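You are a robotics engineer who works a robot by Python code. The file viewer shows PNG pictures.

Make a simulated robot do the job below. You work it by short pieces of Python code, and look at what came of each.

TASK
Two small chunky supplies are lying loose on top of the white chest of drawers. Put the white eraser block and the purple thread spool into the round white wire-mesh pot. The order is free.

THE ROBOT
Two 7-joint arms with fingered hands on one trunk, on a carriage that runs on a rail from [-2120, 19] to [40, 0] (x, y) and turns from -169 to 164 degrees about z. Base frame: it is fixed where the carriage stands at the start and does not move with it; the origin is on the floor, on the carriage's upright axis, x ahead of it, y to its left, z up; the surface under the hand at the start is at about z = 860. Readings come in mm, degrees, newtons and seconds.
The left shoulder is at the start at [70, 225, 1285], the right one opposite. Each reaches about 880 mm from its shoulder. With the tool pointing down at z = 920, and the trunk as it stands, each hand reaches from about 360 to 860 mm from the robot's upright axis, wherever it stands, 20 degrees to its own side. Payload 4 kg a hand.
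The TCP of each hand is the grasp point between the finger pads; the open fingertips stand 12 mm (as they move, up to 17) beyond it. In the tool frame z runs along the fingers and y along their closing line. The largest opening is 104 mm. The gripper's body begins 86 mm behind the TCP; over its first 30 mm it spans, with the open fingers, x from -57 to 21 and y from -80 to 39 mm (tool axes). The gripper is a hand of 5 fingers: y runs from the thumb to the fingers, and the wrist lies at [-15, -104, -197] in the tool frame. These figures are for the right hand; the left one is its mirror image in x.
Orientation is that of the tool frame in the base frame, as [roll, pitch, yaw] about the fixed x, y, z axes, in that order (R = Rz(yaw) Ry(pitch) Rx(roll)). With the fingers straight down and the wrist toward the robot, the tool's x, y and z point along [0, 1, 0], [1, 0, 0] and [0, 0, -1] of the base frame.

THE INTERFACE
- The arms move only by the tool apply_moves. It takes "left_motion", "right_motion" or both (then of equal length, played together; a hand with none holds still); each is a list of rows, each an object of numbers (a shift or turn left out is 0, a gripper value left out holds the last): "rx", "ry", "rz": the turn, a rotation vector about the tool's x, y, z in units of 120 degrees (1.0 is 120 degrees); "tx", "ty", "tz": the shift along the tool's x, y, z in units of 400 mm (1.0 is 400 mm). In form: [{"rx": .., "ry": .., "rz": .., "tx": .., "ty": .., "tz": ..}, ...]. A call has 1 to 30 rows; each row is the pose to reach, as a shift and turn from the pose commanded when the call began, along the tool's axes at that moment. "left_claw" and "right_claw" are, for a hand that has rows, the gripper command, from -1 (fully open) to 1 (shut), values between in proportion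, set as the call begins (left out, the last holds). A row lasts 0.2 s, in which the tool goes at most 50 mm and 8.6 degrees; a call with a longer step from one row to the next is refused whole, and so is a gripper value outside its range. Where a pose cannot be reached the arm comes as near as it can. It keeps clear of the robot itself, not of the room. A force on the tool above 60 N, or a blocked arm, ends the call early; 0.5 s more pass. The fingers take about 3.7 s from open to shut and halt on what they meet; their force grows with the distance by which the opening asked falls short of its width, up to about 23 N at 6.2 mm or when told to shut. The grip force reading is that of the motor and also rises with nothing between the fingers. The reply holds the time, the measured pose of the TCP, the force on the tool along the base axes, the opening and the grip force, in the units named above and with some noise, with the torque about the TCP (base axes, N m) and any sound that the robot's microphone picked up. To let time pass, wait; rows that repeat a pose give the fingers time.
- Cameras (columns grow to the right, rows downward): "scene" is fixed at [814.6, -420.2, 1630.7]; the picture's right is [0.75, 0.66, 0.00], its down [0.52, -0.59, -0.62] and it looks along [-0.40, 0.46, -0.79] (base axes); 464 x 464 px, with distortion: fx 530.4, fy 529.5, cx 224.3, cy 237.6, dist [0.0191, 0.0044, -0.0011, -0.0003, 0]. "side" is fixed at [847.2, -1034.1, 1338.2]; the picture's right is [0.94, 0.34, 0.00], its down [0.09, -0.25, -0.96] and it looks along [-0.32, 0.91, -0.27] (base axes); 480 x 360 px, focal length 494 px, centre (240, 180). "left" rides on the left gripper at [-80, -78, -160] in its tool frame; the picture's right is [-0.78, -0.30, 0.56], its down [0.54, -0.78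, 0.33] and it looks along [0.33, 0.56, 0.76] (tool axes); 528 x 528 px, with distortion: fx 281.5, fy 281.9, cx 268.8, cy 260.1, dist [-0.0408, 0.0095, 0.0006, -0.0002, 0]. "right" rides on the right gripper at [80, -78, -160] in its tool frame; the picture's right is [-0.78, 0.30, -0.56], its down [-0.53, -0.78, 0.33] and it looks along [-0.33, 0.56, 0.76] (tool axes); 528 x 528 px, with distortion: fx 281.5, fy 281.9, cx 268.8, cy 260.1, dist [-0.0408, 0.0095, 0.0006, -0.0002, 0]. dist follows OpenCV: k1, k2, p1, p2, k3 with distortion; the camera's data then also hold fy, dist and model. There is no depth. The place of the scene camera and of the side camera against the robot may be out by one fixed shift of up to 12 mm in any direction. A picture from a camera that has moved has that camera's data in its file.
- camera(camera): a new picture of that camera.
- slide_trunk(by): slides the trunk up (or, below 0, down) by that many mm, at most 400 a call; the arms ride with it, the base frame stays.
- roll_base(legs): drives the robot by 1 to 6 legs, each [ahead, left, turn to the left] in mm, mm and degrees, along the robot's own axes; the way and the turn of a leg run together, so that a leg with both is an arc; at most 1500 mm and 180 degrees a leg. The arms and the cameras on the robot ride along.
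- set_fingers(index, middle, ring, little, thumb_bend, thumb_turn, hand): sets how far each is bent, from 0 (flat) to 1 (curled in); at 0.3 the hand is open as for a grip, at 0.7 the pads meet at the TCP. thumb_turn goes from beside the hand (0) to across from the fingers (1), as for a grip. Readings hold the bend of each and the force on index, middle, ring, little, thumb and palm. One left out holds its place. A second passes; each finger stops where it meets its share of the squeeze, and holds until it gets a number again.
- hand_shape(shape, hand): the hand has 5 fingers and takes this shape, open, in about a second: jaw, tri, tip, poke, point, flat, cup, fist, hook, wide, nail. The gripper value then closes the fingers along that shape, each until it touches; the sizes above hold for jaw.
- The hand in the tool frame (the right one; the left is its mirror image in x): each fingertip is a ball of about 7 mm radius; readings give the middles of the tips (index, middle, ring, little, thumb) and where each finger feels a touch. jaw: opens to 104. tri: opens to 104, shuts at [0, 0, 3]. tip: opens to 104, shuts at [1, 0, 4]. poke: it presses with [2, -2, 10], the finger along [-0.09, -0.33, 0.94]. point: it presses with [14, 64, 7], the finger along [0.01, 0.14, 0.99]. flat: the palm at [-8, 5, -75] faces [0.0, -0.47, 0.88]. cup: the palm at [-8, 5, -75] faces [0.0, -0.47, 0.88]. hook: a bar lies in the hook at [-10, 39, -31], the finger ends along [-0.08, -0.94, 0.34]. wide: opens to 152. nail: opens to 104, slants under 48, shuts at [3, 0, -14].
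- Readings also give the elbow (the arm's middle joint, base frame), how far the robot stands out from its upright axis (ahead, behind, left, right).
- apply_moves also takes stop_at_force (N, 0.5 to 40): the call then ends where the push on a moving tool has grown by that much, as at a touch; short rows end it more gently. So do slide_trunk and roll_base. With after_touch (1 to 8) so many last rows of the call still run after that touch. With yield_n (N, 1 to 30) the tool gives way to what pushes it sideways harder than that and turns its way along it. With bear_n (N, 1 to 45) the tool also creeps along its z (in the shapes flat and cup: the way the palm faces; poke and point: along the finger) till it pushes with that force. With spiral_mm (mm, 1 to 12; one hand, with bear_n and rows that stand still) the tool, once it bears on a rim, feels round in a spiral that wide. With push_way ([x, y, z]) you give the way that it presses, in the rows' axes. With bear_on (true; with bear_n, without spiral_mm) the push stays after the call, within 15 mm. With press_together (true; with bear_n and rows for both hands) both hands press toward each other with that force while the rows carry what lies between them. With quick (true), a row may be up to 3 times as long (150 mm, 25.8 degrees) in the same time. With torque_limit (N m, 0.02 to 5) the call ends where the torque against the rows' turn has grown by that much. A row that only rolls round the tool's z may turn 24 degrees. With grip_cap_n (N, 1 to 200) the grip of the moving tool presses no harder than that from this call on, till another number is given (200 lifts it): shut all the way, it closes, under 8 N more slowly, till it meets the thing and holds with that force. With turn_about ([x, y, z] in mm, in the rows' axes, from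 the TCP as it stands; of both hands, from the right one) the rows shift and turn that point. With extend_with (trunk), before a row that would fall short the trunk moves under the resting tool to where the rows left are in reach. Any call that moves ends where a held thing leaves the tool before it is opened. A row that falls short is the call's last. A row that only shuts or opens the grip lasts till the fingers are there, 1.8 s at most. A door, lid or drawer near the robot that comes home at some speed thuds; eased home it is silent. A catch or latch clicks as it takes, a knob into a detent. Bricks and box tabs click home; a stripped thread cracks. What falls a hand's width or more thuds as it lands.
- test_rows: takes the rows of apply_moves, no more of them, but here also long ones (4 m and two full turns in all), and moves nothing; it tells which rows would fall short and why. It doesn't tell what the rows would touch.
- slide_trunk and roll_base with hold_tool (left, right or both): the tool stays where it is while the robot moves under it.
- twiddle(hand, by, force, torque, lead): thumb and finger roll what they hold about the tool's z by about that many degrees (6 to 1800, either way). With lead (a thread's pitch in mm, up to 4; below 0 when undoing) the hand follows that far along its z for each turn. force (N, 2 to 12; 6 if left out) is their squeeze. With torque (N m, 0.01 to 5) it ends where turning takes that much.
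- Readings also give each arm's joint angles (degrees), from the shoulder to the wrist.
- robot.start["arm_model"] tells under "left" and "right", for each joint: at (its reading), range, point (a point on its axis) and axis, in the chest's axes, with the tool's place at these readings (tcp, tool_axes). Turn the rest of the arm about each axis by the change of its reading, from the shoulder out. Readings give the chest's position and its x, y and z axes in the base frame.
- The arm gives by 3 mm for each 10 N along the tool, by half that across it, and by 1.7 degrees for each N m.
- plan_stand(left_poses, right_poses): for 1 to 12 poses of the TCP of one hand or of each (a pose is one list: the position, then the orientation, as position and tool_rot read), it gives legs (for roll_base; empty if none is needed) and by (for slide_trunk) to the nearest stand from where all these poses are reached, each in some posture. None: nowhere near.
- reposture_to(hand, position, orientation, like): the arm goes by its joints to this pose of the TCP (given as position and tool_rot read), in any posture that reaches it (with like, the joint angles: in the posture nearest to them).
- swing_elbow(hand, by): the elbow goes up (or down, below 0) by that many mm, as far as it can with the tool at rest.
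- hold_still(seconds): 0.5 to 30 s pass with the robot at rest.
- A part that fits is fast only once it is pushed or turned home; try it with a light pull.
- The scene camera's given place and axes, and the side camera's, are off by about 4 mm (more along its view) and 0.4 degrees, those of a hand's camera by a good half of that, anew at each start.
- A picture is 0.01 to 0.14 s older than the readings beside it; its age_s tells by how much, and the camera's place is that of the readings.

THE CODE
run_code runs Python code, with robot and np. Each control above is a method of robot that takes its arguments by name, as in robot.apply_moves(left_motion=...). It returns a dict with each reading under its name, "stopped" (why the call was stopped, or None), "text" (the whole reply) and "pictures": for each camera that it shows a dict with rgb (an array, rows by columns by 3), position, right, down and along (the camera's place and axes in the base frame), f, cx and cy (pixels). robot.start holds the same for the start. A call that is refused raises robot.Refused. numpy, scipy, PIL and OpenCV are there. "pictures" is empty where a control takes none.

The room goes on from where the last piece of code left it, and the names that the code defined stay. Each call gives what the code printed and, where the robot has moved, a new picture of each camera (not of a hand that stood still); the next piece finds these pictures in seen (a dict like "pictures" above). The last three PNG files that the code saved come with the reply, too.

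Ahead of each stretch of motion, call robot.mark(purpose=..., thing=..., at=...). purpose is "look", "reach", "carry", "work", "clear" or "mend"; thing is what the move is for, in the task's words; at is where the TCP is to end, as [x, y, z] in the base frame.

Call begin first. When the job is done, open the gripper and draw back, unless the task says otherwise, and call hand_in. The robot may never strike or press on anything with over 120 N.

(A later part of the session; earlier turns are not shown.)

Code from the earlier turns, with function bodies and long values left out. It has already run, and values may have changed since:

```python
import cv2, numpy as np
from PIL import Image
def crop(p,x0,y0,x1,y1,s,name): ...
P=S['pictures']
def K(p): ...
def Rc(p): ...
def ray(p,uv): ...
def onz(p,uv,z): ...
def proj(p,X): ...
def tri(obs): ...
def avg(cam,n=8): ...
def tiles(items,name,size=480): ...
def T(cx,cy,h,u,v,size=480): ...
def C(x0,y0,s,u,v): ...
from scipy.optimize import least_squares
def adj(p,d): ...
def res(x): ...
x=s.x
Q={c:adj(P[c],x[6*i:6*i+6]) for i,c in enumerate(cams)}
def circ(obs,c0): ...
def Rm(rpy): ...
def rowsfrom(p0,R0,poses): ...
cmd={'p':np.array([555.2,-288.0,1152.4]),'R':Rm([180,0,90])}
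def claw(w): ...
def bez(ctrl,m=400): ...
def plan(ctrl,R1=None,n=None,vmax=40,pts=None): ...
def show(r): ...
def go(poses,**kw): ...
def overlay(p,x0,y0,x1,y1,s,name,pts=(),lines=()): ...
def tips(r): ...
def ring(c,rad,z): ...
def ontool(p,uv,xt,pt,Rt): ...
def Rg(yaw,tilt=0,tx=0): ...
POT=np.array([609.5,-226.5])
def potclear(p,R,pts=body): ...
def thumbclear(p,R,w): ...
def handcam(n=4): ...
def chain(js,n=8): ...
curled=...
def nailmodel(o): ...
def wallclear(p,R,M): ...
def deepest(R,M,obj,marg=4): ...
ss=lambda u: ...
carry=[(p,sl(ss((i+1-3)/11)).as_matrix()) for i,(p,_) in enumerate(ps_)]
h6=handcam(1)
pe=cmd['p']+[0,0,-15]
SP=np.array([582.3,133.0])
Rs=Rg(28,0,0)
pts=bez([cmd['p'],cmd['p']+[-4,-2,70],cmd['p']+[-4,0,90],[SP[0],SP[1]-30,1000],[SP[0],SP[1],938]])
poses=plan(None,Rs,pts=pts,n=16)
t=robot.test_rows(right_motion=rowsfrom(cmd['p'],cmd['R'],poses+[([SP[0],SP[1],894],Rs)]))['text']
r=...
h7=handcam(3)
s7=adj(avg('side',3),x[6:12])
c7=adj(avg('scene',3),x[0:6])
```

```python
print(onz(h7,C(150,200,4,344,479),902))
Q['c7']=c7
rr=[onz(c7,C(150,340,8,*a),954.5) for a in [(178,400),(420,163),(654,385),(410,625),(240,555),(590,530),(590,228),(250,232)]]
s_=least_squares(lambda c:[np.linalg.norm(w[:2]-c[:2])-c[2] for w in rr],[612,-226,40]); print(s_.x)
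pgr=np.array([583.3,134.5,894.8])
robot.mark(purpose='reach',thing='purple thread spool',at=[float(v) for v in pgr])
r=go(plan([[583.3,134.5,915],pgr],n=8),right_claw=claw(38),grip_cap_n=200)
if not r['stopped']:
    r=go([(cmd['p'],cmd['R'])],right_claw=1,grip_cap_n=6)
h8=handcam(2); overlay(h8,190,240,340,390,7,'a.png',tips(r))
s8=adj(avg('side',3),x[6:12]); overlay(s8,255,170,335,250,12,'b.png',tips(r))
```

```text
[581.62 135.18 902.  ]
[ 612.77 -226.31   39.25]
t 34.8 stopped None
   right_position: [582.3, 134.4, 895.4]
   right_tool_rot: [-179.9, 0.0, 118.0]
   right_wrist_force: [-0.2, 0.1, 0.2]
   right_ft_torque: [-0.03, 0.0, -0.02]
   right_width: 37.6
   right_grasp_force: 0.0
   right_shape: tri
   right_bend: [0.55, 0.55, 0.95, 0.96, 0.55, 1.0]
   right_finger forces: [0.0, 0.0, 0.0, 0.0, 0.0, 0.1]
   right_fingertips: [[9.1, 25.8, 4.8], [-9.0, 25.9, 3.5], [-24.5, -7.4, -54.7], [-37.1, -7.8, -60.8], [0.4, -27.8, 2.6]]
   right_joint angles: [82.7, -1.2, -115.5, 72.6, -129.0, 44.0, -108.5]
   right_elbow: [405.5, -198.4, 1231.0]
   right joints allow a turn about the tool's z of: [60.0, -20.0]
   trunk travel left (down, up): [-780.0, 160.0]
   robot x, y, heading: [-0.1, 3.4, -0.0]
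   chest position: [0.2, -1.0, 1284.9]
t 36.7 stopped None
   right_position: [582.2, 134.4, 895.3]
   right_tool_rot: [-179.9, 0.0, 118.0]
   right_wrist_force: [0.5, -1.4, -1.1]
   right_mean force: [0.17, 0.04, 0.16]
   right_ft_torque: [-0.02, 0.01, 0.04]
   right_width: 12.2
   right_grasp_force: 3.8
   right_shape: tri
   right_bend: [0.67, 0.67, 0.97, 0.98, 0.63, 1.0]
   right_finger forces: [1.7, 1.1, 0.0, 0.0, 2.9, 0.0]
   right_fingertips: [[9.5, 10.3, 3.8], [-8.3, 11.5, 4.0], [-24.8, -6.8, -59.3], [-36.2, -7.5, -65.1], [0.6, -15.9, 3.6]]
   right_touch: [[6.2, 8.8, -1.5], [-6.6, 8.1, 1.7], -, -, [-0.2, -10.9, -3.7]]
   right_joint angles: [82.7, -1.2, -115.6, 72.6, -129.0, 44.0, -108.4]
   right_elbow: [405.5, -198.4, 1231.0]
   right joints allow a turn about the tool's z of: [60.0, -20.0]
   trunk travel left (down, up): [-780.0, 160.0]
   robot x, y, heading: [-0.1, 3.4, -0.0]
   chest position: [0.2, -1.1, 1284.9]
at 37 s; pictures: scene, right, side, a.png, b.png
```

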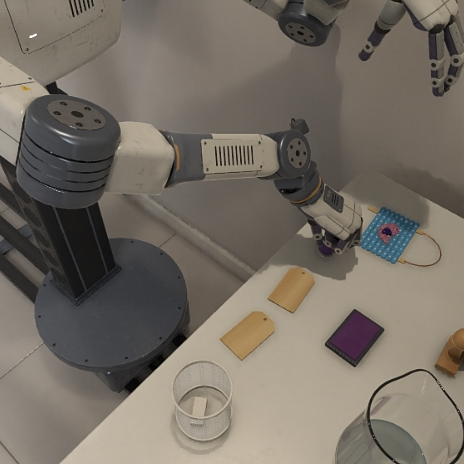

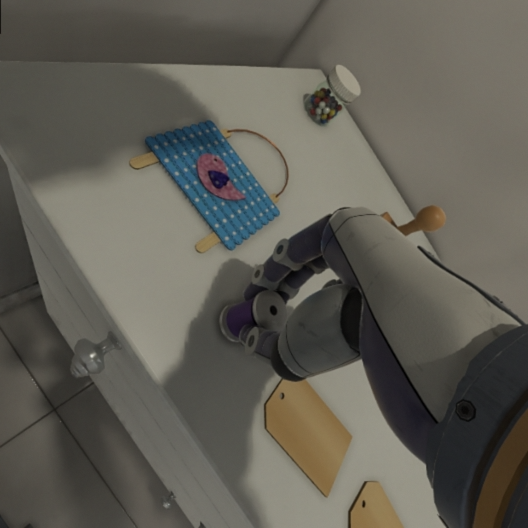

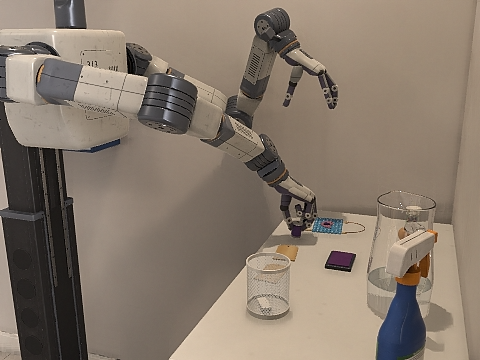

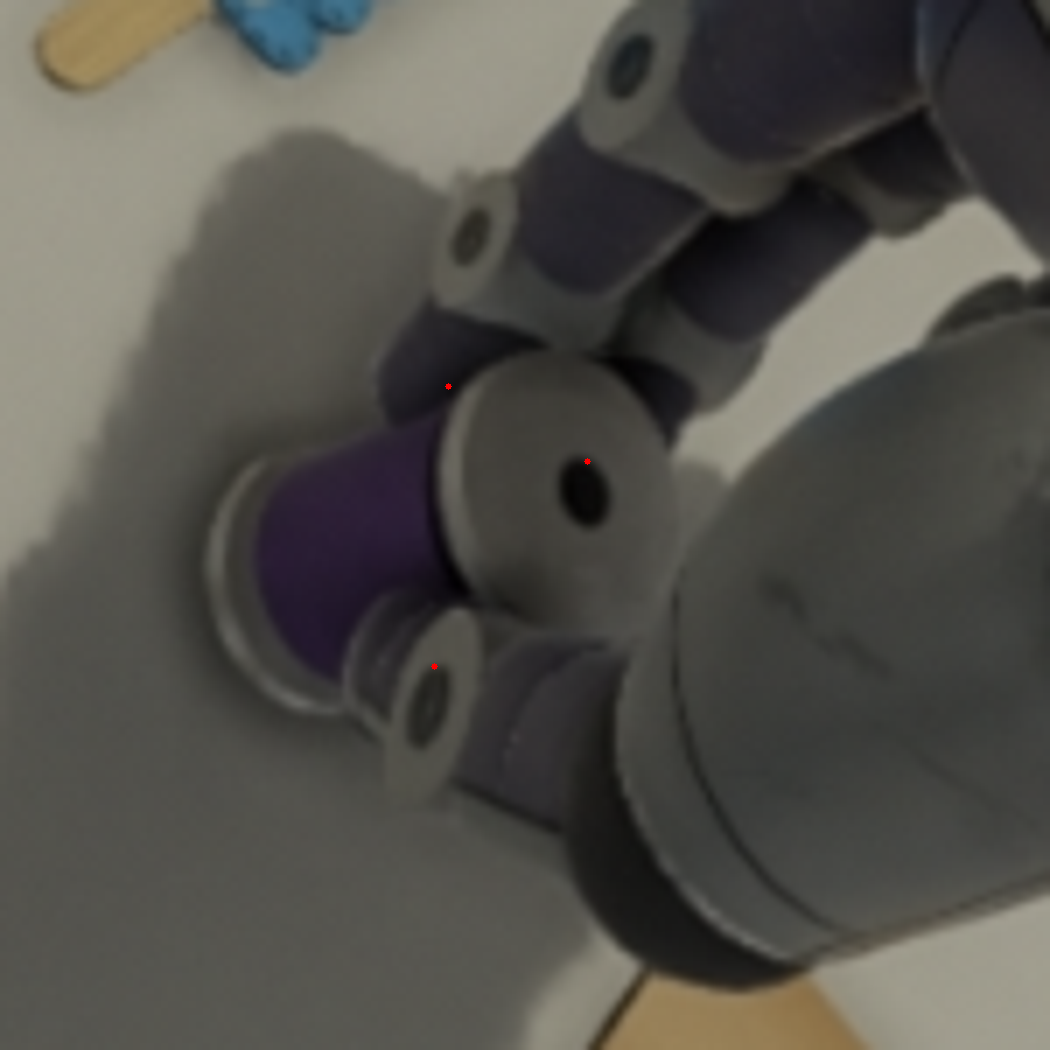

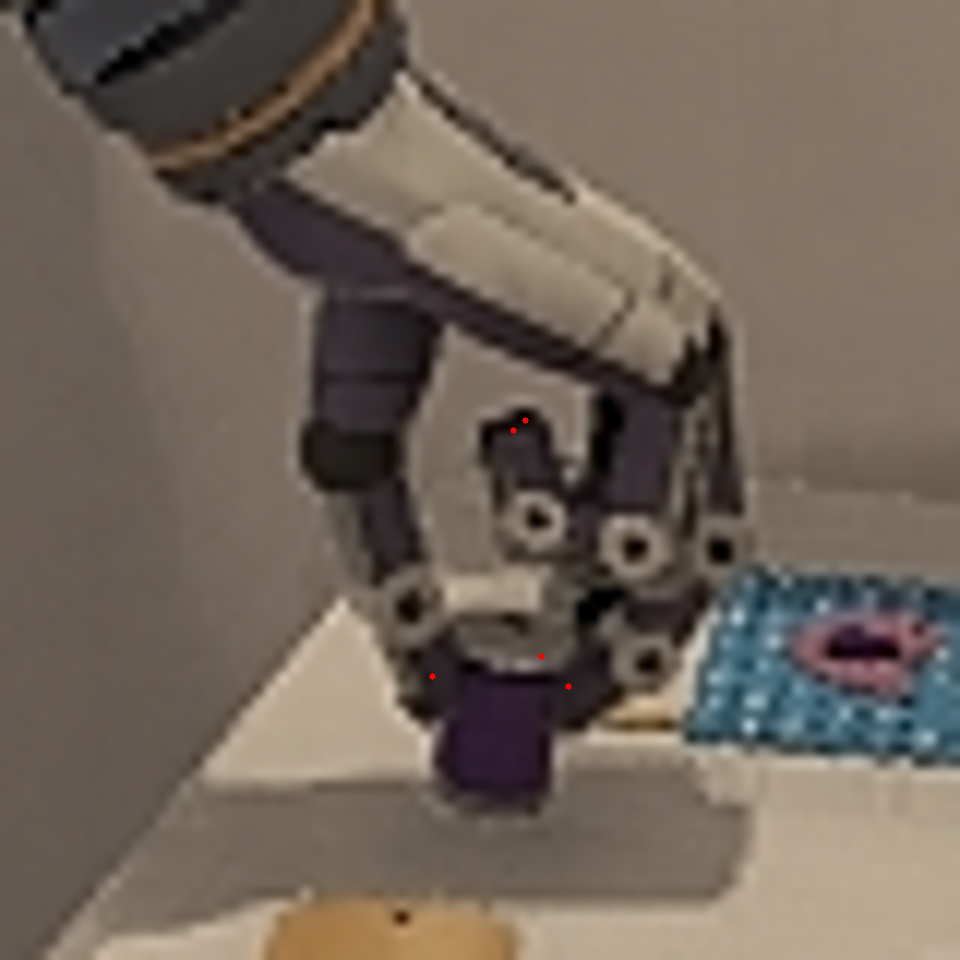

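```python
pt8=np.array(r['right_position']);Rt8=Rm(r['right_tool_rot'])
for n,uv,xt in [('thIP',(410,607),-8),('midDIP',(645,662),-17),('midPIP',(720,548),-20),('top',(510,628),0),('bottom',(492,795),0)]: print(n,ontool(s8,C(255,170,12,*uv),xt,pt8,Rt8))
POT=np.array([612.5,-225.2])
def trimodel(f):
    a_,b_=13*f,9*f
    return np.vstack([curled[24:],chain([[0,-16-b_,3,9],[0,-24-b_,-16,10],[3,-35-b_/2,-48,11]]),chain([[9,11+a_,4,9],[10,21+a_*.9,-8,9],[12,32+a_*.6,-32,10],[13,25,-85,10]]),chain([[-9,11+a_,4,9],[-10,26+a_*.9,-3,9],[-12,40+a_*.6,-28,10],[-12,30,-80,10]])])
aa=np.linspace(0,2*np.pi,12,endpoint=False)
spool=np.array([[14.5*np.cos(t_),yc+14.5*np.sin(t_),zc,0] for t_ in aa for yc,zc in ((0,-7),(-4,35))])
M=np.vstack([trimodel(0),trimodel(1)])
for tx in (-8,0,8): print(tx,deepest(Rg(10,0,tx),M,spool,marg=6))
Rr=Rg(10,0,0); prel=deepest(Rr,M,spool,marg=6)[0][2]; pup=np.r_[prel[:2],1005]
p1=cmd['p']+[0,0,16]
sv=dict(cmd); cmd['p']=p1
carry=plan([p1+[0,0,90],[590,40,1035],pup+[0,20,40],pup],Rr,n=19); cmd.update(sv)
cl=[round(wallclear(p,R,np.vstack([trimodel(0),spool])).min()) for p,R in carry]; print(cl)
t=robot.test_rows(right_motion=rowsfrom(cmd['p'],cmd['R'],[(p1,Rs)]+carry+[(prel,Rr)]))['text']; print(t[:80])
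assert min(cl)>12 and t.startswith('every')
robot.mark(purpose='carry',thing='purple thread spool',at=[float(v) for v in prel])
r=go([(cmd['p']+[0,0,z],Rs) for z in (3,9,16)])
ff=r['right_finger forces']
if not r['stopped'] and r['right_width']>9 and min(ff[0],ff[1])>0.8 and ff[4]>2:
    r=go(carry)
h9=handcam(1); overlay(h9,150,220,350,420,5,'a.png',tips(r),[ring(POT,39.5,956)])
overlay(adj(avg('side',1),x[6:12]),200,170,340,330,7,'b.png',tips(r),[ring(POT,39.5,956)])
```

```text
thIP [ -8.   -23.18 -15.44]
midDIP [-17.    25.48  -3.93]
midPIP [-20.    39.77 -29.57]
top [-0.    0.71 -6.61]
bottom [ 0.   -2.05 31.12]
-8 ((2, 0, array([ 614.53, -225.19,  967.74])), np.float64(930.5))
0 ((-4, 2, array([ 610.47, -222.85,  969.23])), np.float64(934.2))
8 ((-10, 2, array([ 606.37, -222.52,  972.4 ])), np.float64(936.3))
[272, 272, 270, 264, 252, 235, 214, 191, 168, 137, 107, 79, 55, 38, 32, 28, 25, 24, 22]
every row is in reach
right fingertips at the last pose, as now bent (base frame
t 37.8 stopped None
   right_position: [582.2, 134.2, 909.8]
   right_tool_rot: [-179.9, 0.0, 118.0]
   right_wrist_force: [0.5, -0.2, -0.3]
   right_ft_torque: [0.01, 0.01, -0.01]
   right_width: 10.9
   right_grasp_force: 5.8
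   right_shape: tri
   right_bend: [0.67, 0.68, 1.0, 1.0, 0.64, 1.0]
   right_finger forces: [2.8, 2.2, 0.0, 0.0, 4.8, 0.0]
   right_fingertips: [[9.5, 10.3, 3.8], [-9.5, 10.4, 3.7], [-24.9, -4.8, -64.0], [-37.6, -6.1, -68.9], [-0.3, -14.8, 3.5]]
   right_touch: [[5.9, 9.4, -3.2], [-6.0, 8.1, 0.8], -, -, [0.2, -10.9, -2.6]]
   right_joint angles: [84.5, -0.7, -114.8, 74.3, -127.7, 45.1, -108.8]
   right_elbow: [404.8, -202.1, 1245.8]
   right joints allow a turn about the tool's z of: [60.0, -20.0]
   trunk travel left (down, up): [-780.0, 160.0]
   robot x, y, heading: [-0.1, 3.4, -0.0]
   chest position: [0.1, -1.0, 1284.9]
t 42.1 stopped None
   right_position: [608.7, -221.6, 1002.7]
   right_tool_rot: [-179.8, 0.0, 100.4]
   right_wrist_force: [0.4, -0.2, -1.2]
   right_ft_torque: [0.01, -0.02, 0.05]
   right_width: 12.0
   right_grasp_force: 6.4
   right_shape: tri
   right_bend: [0.68, 0.68, 1.0, 1.0, 0.64, 1.0]
   right_finger forces: [3.3, 2.3, 0.0, 0.0, 5.1, 0.0]
   right_fingertips: [[9.5, 10.3, 3.8], [-9.6, 10.2, 2.5], [-25.6, -4.9, -65.1], [-36.8, -6.0, -69.7], [-0.3, -14.8, 3.5]]
   right_touch: [[6.2, 8.1, -0.7], [-5.5, 6.7, 0.9], -, -, [-0.1, -10.5, -2.5]]
   right_joint angles: [99.9, 49.4, -117.9, 101.5, -120.8, 44.1, -121.1]
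   right_elbow: [301.5, -470.1, 1313.4]
   right joints allow a turn about the tool's z of: [320.0, -20.0]
   trunk travel left (down, up): [-780.0, 160.0]
   robot x, y, heading: [-0.1, 3.4, -0.0]
   chest position: [0.1, -1.2, 1284.8]
at 42 s; pictures: scene, right, side, a.png, b.png
```

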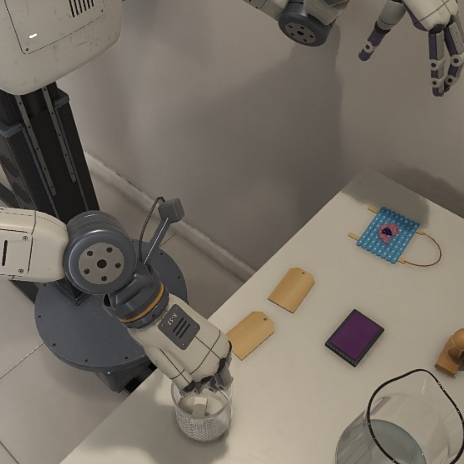

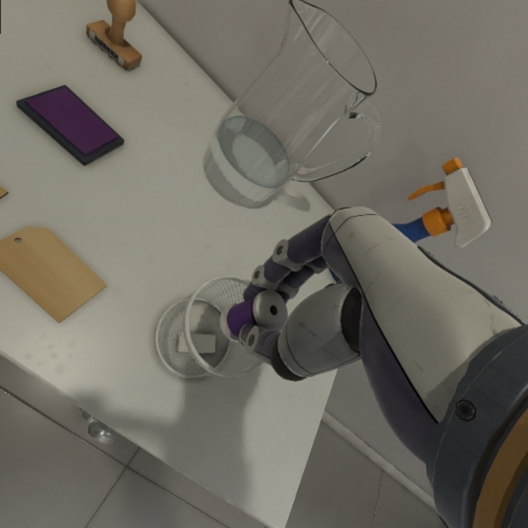

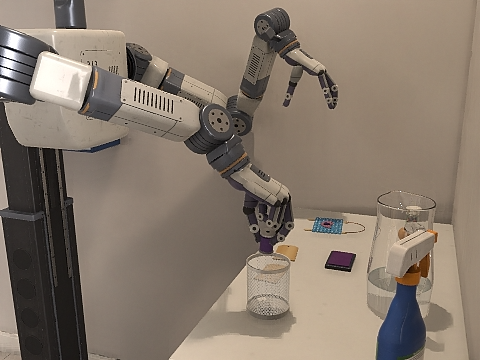

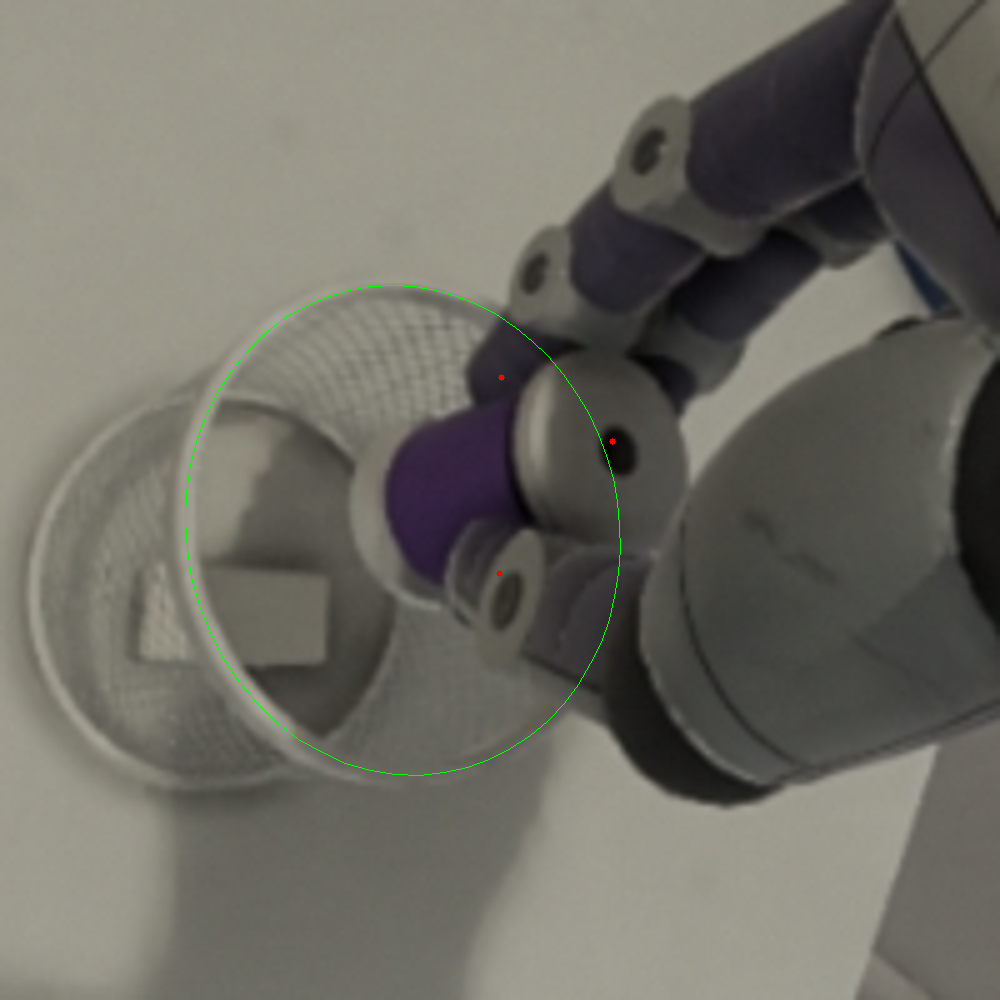

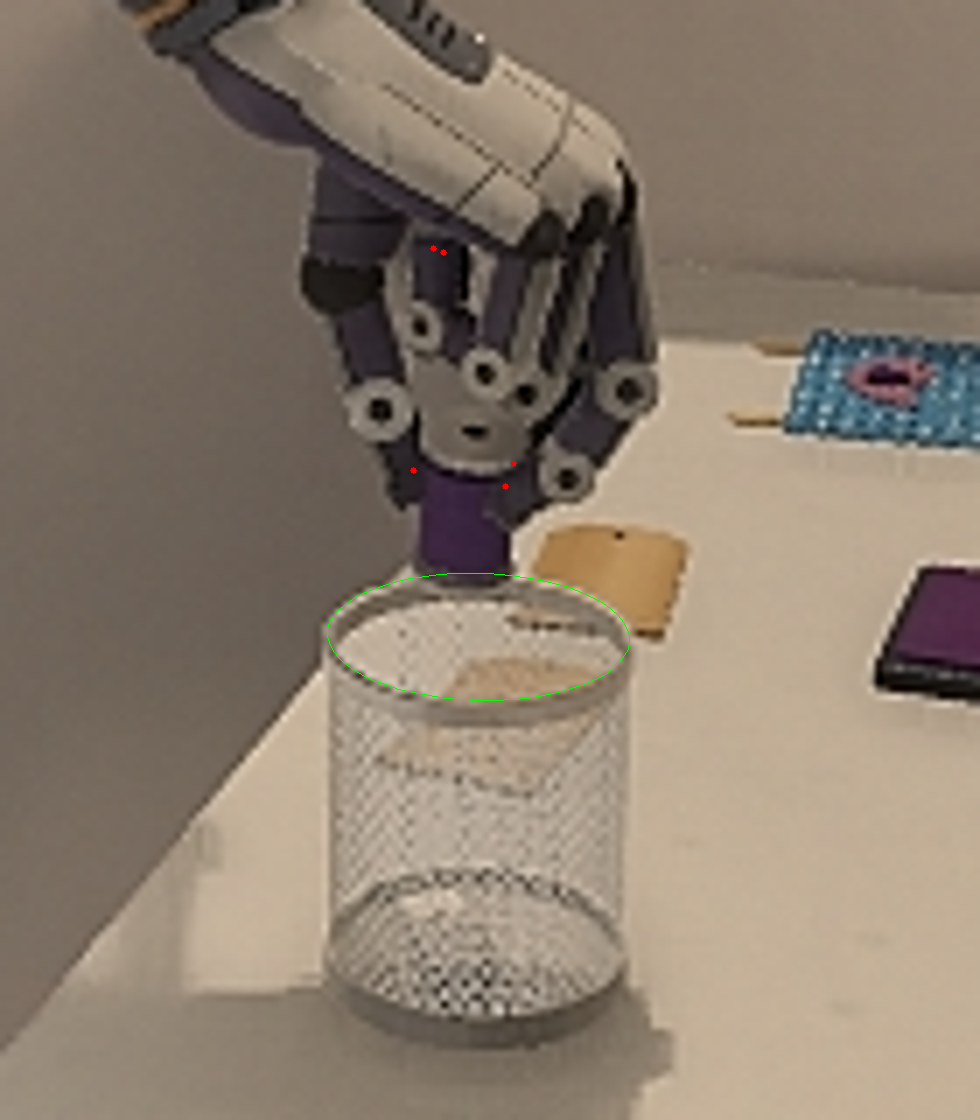

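```python
pe=np.array([610.5,-224.5,968.5])
r=go(plan([pe],n=6),stop_at_force=3)
if not r['stopped']:
    robot.mark(purpose='clear',thing='purple thread spool',at=[float(v) for v in cmd['p']])
    r=go([(cmd['p'],cmd['R'])],right_claw=claw(32))
crop(avg('right',1),140,220,340,420,5,'a.png'); crop(avg('side',2),200,170,340,330,7,'b.png')
```

```text
t 44.1 stopped None
   right_position: [610.0, -225.3, 968.2]
   right_tool_rot: [-179.8, 0.0, 100.4]
   right_wrist_force: [-0.6, 0.0, -1.0]
   right_ft_torque: [-0.05, -0.01, -0.02]
   right_width: 11.3
   right_grasp_force: 5.6
   right_shape: tri
   right_bend: [0.68, 0.67, 1.0, 1.0, 0.64, 1.0]
   right_finger forces: [3.7, 1.6, 0.0, 0.0, 4.9, 0.1]
   right_fingertips: [[9.5, 10.3, 3.8], [-8.9, 10.9, 3.7], [-25.6, -4.9, -65.1], [-36.8, -6.0, -69.7], [0.9, -15.2, 2.9]]
   right_touch: [[5.9, 8.5, -0.8], [-6.0, 6.4, 0.7], -, -, [0.3, -10.7, -2.4]]
   right_joint angles: [96.1, 48.2, -119.3, 99.3, -125.6, 40.8, -117.8]
   right_elbow: [310.1, -467.3, 1303.1]
   right joints allow a turn about the tool's z of: [320.0, -20.0]
   trunk travel left (down, up): [-780.0, 160.0]
   robot x, y, heading: [-0.1, 3.4, -0.0]
   chest position: [-0.0, 0.1, 1284.5]
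t 45.6 stopped None
   right_position: [609.8, -225.2, 968.5]
   right_tool_rot: [-179.8, 0.0, 100.4]
   right_wrist_force: [-0.1, 0.1, 0.2]
   right_mean force: [0.03, 0.04, 0.11]
   right_ft_torque: [-0.03, 0.0, 0.01]
   right_width: 33.0
   right_grasp_force: 0.1
   right_shape: tri
   right_bend: [0.58, 0.58, 0.96, 0.97, 0.57, 1.0]
   right_finger forces: [0.0, 0.0, 0.0, 0.0, 0.1, 0.0]
   right_fingertips: [[8.5, 23.2, 4.2], [-8.1, 23.2, 3.6], [-24.1, -6.5, -57.5], [-37.2, -8.0, -63.2], [0.2, -23.3, 2.9]]
   right_joint angles: [96.1, 48.3, -119.2, 99.3, -125.6, 40.8, -117.8]
   right_elbow: [310.1, -467.3, 1303.1]
   right joints allow a turn about the tool's z of: [320.0, -20.0]
   trunk travel left (down, up): [-780.0, 160.0]
   robot x, y, heading: [-0.1, 3.4, -0.0]
   chest position: [-0.1, 0.1, 1284.5]
at 46 s; pictures: scene, right, side, a.png, b.png
```

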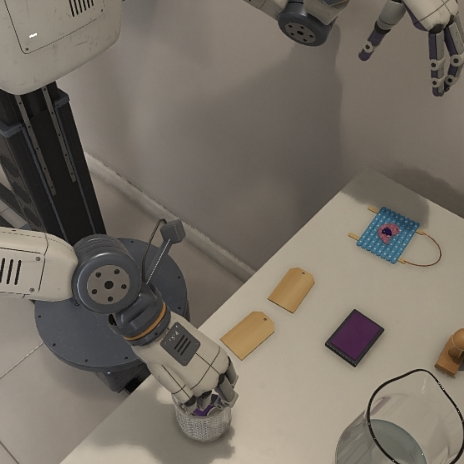

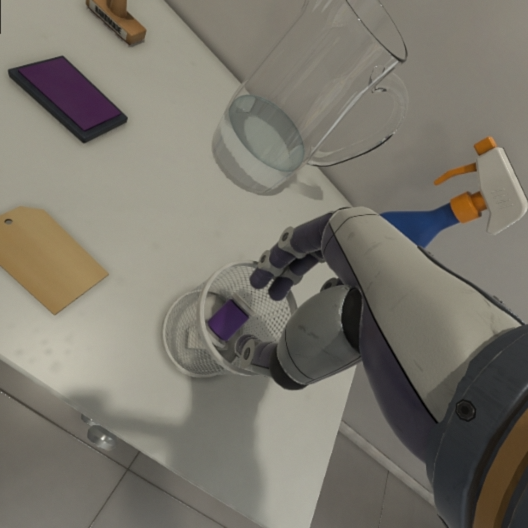

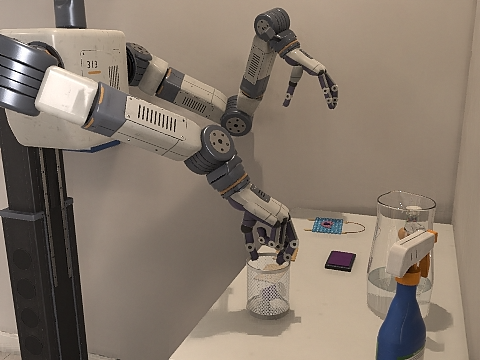

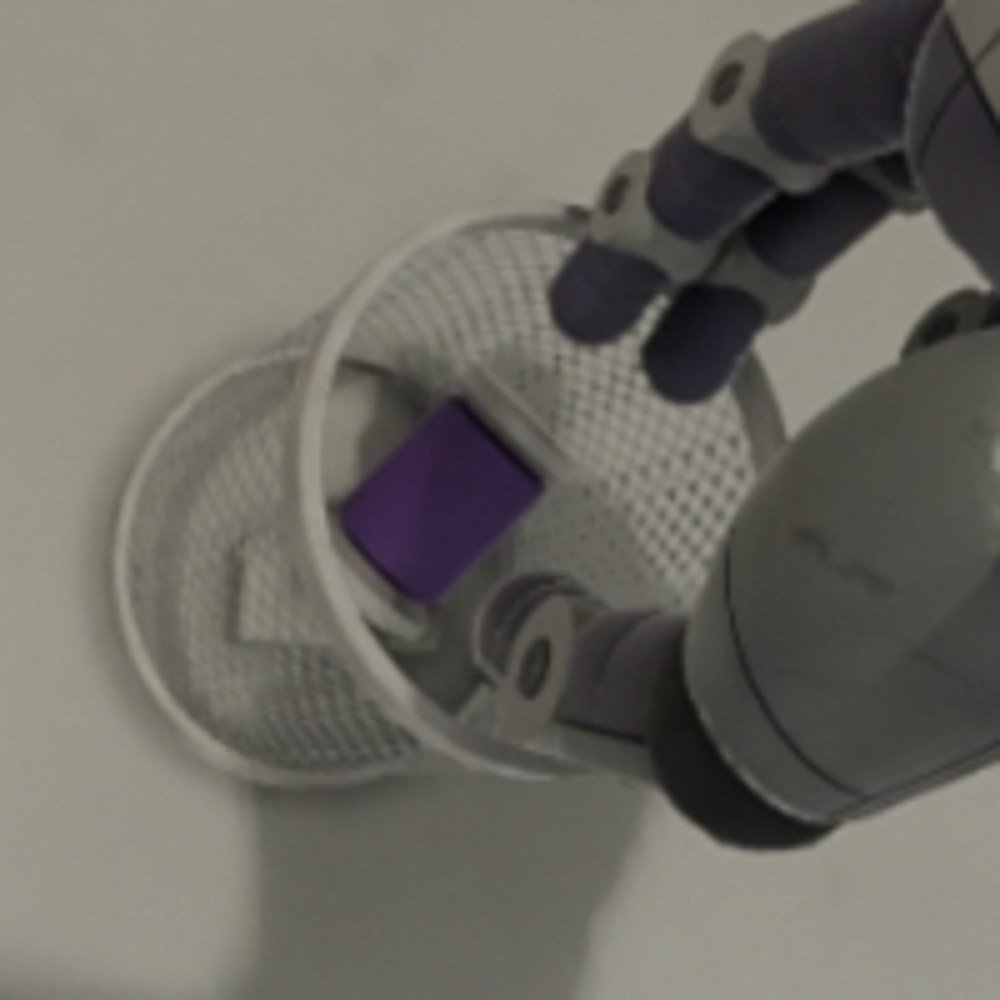

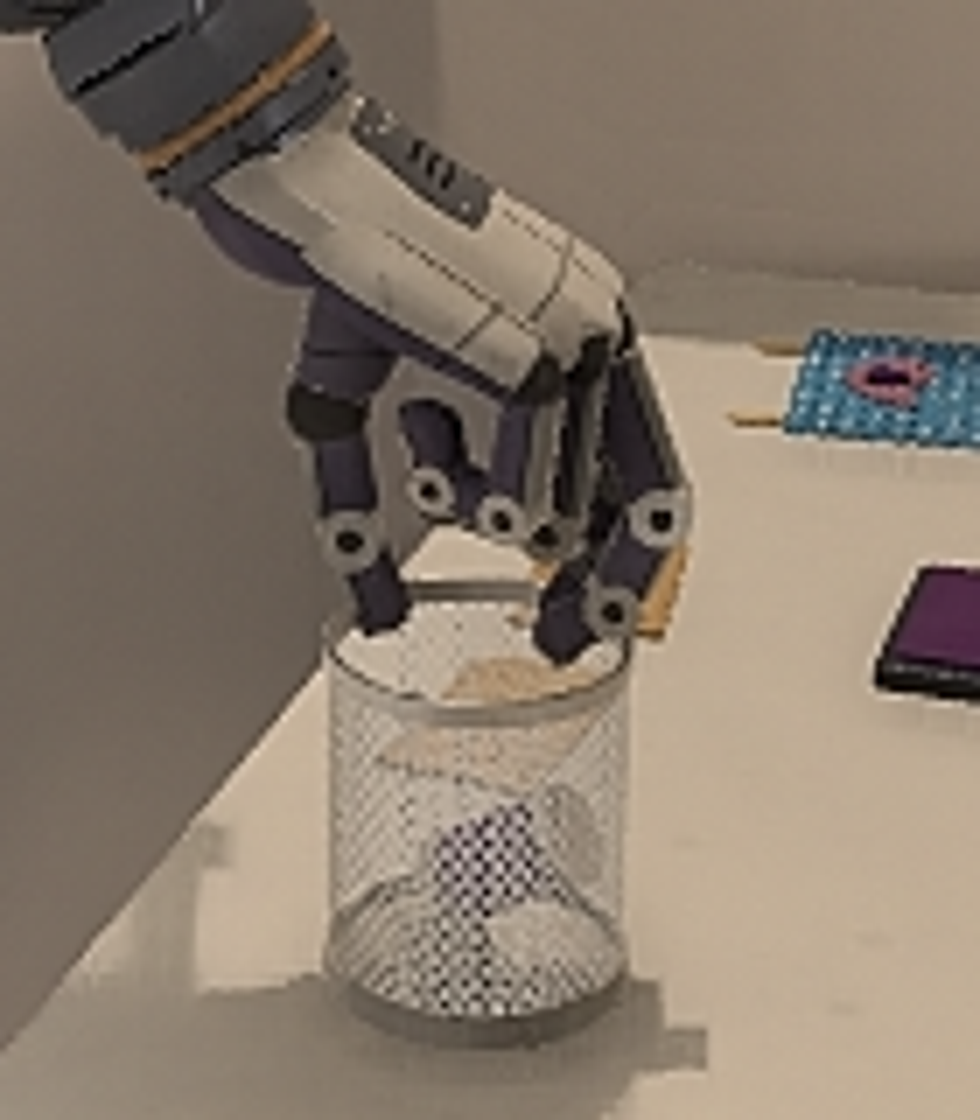

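```python
pend=np.array([555,-280,1150.])
robot.mark(purpose='clear',thing='round white wire-mesh pot',at=[float(v) for v in pend])
pts=bez([cmd['p'],cmd['p']+[0,0,110],pend]); L=np.r_[0,np.cumsum(np.linalg.norm(np.diff(pts,axis=0),axis=1))]
fr=[.075,.2,.34,.48,.61,.72,.82,.9,.955,.987,1]
poses=[(np.array([np.interp(f*L[-1],L,pts[:,k]) for k in range(3)]),cmd['R']) for f in fr]
r=go(poses,right_claw=-1,grip_cap_n=200)
cf=avg('scene',3); sf=avg('side',3)
Image.fromarray(np.hstack([P['scene']['rgb'][180:,140:],cf['rgb'][180:,140:]]).astype(np.uint8)).resize((1296,568),Image.BICUBIC).save('a.png')
Image.fromarray(np.hstack([P['side']['rgb'][170:,220:],sf['rgb'][170:,220:]]).astype(np.uint8)).resize((1560,570),Image.BICUBIC).save('b.png')
```

```text
t 48.2 stopped None
   right_position: [554.1, -278.0, 1148.8]
   right_tool_rot: [-179.8, -0.1, 100.4]
   right_wrist_force: [-0.2, 0.3, 0.9]
   right_ft_torque: [-0.01, 0.01, -0.05]
   right_width: 97.9
   right_grasp_force: 0.2
   right_shape: tri
   right_bend: [0.3, 0.3, 0.95, 0.96, 0.35, 0.97]
   right_finger forces: [0.1, 0.1, 0.1, 0.0, 0.1, 0.0]
   right_fingertips: [[9.3, 57.7, 2.7], [-7.3, 59.1, 3.8], [-25.2, -7.1, -55.2], [-36.0, -7.9, -62.7], [-0.6, -59.5, 0.5]]
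   right_joint angles: [118.9, 64.8, -114.1, 112.6, -101.7, 58.3, -138.1]
   right_elbow: [216.6, -523.9, 1356.5]
   right joints allow a turn about the tool's z of: [330.0, -20.0]
   trunk travel left (down, up): [-780.0, 160.0]
   robot x, y, heading: [-0.1, 3.4, -0.0]
   chest position: [-0.2, -0.0, 1284.1]
at 48 s; pictures: scene, right, side, a.png, b.png
```

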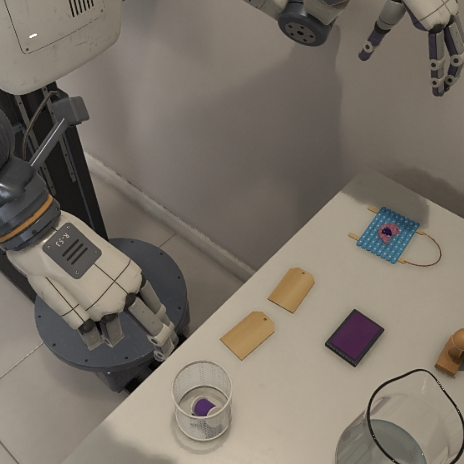

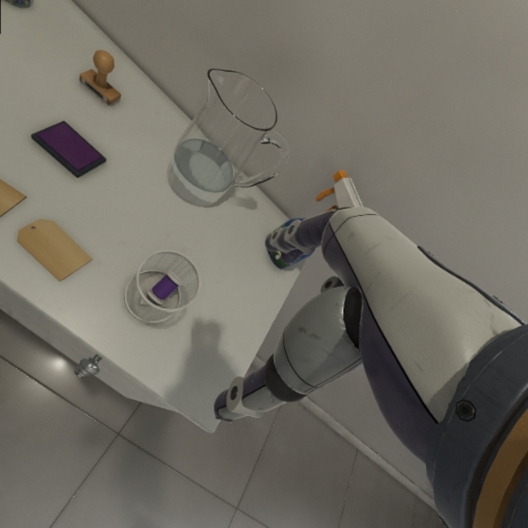

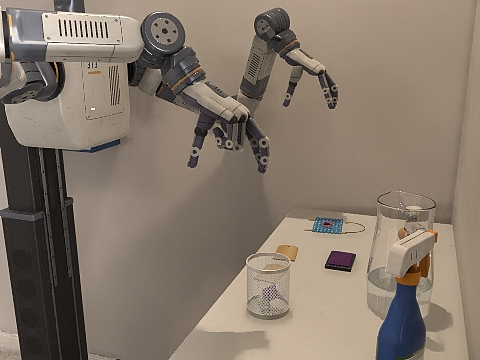

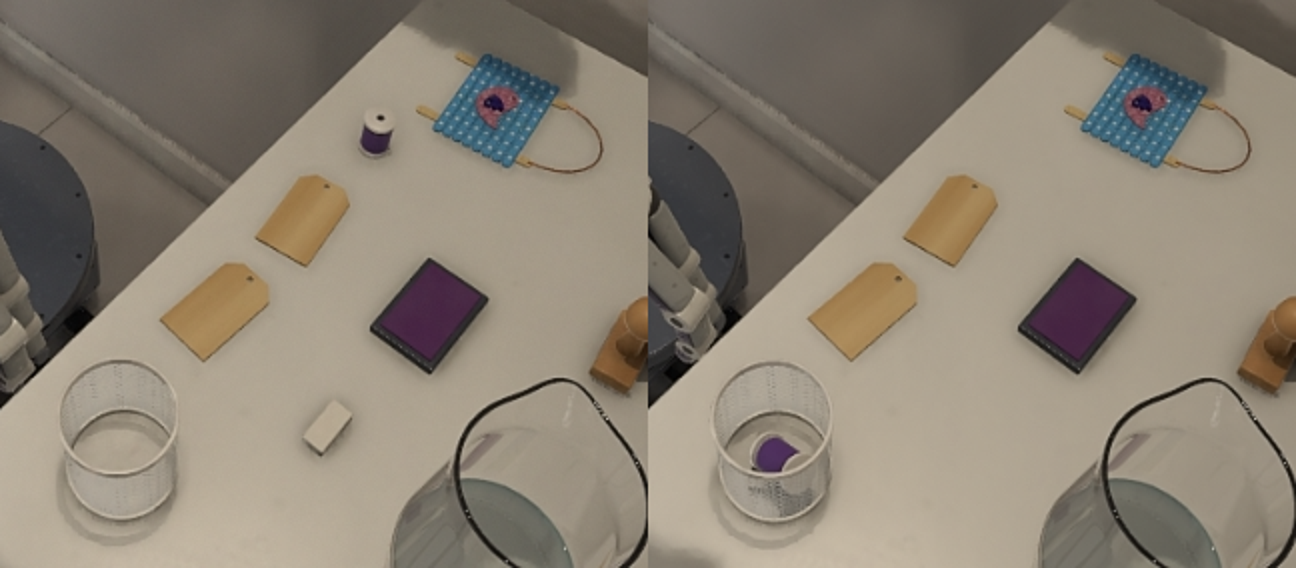

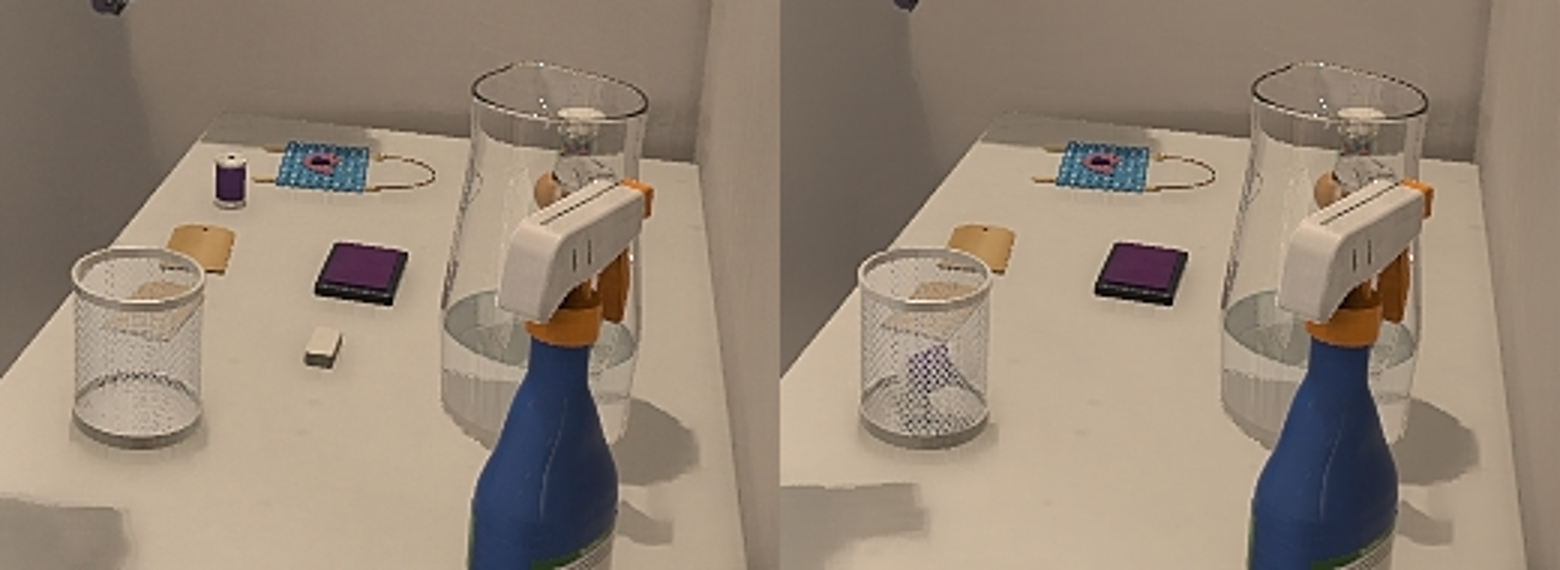

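```python
tiles([(avg('right',4),163,288,48),(cf,203,400,48)],'a.png',size=640)
```

```text
at 50 s; pictures: a.png
```

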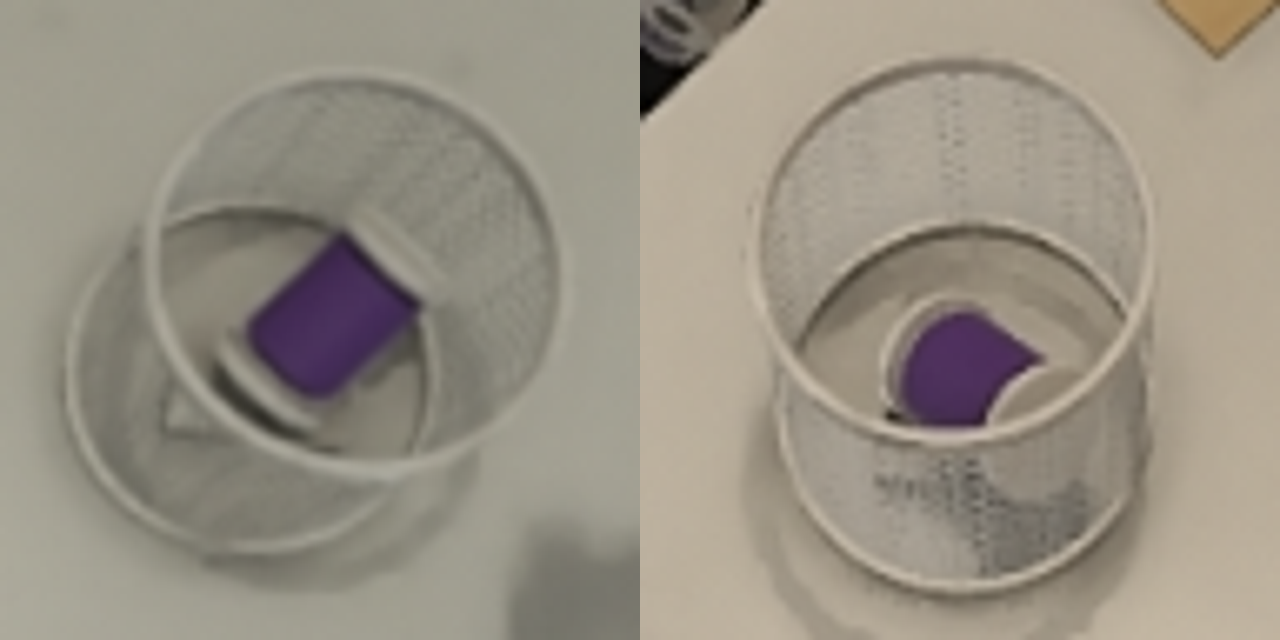

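Request:
hand_in()

```text
Handed in.
```

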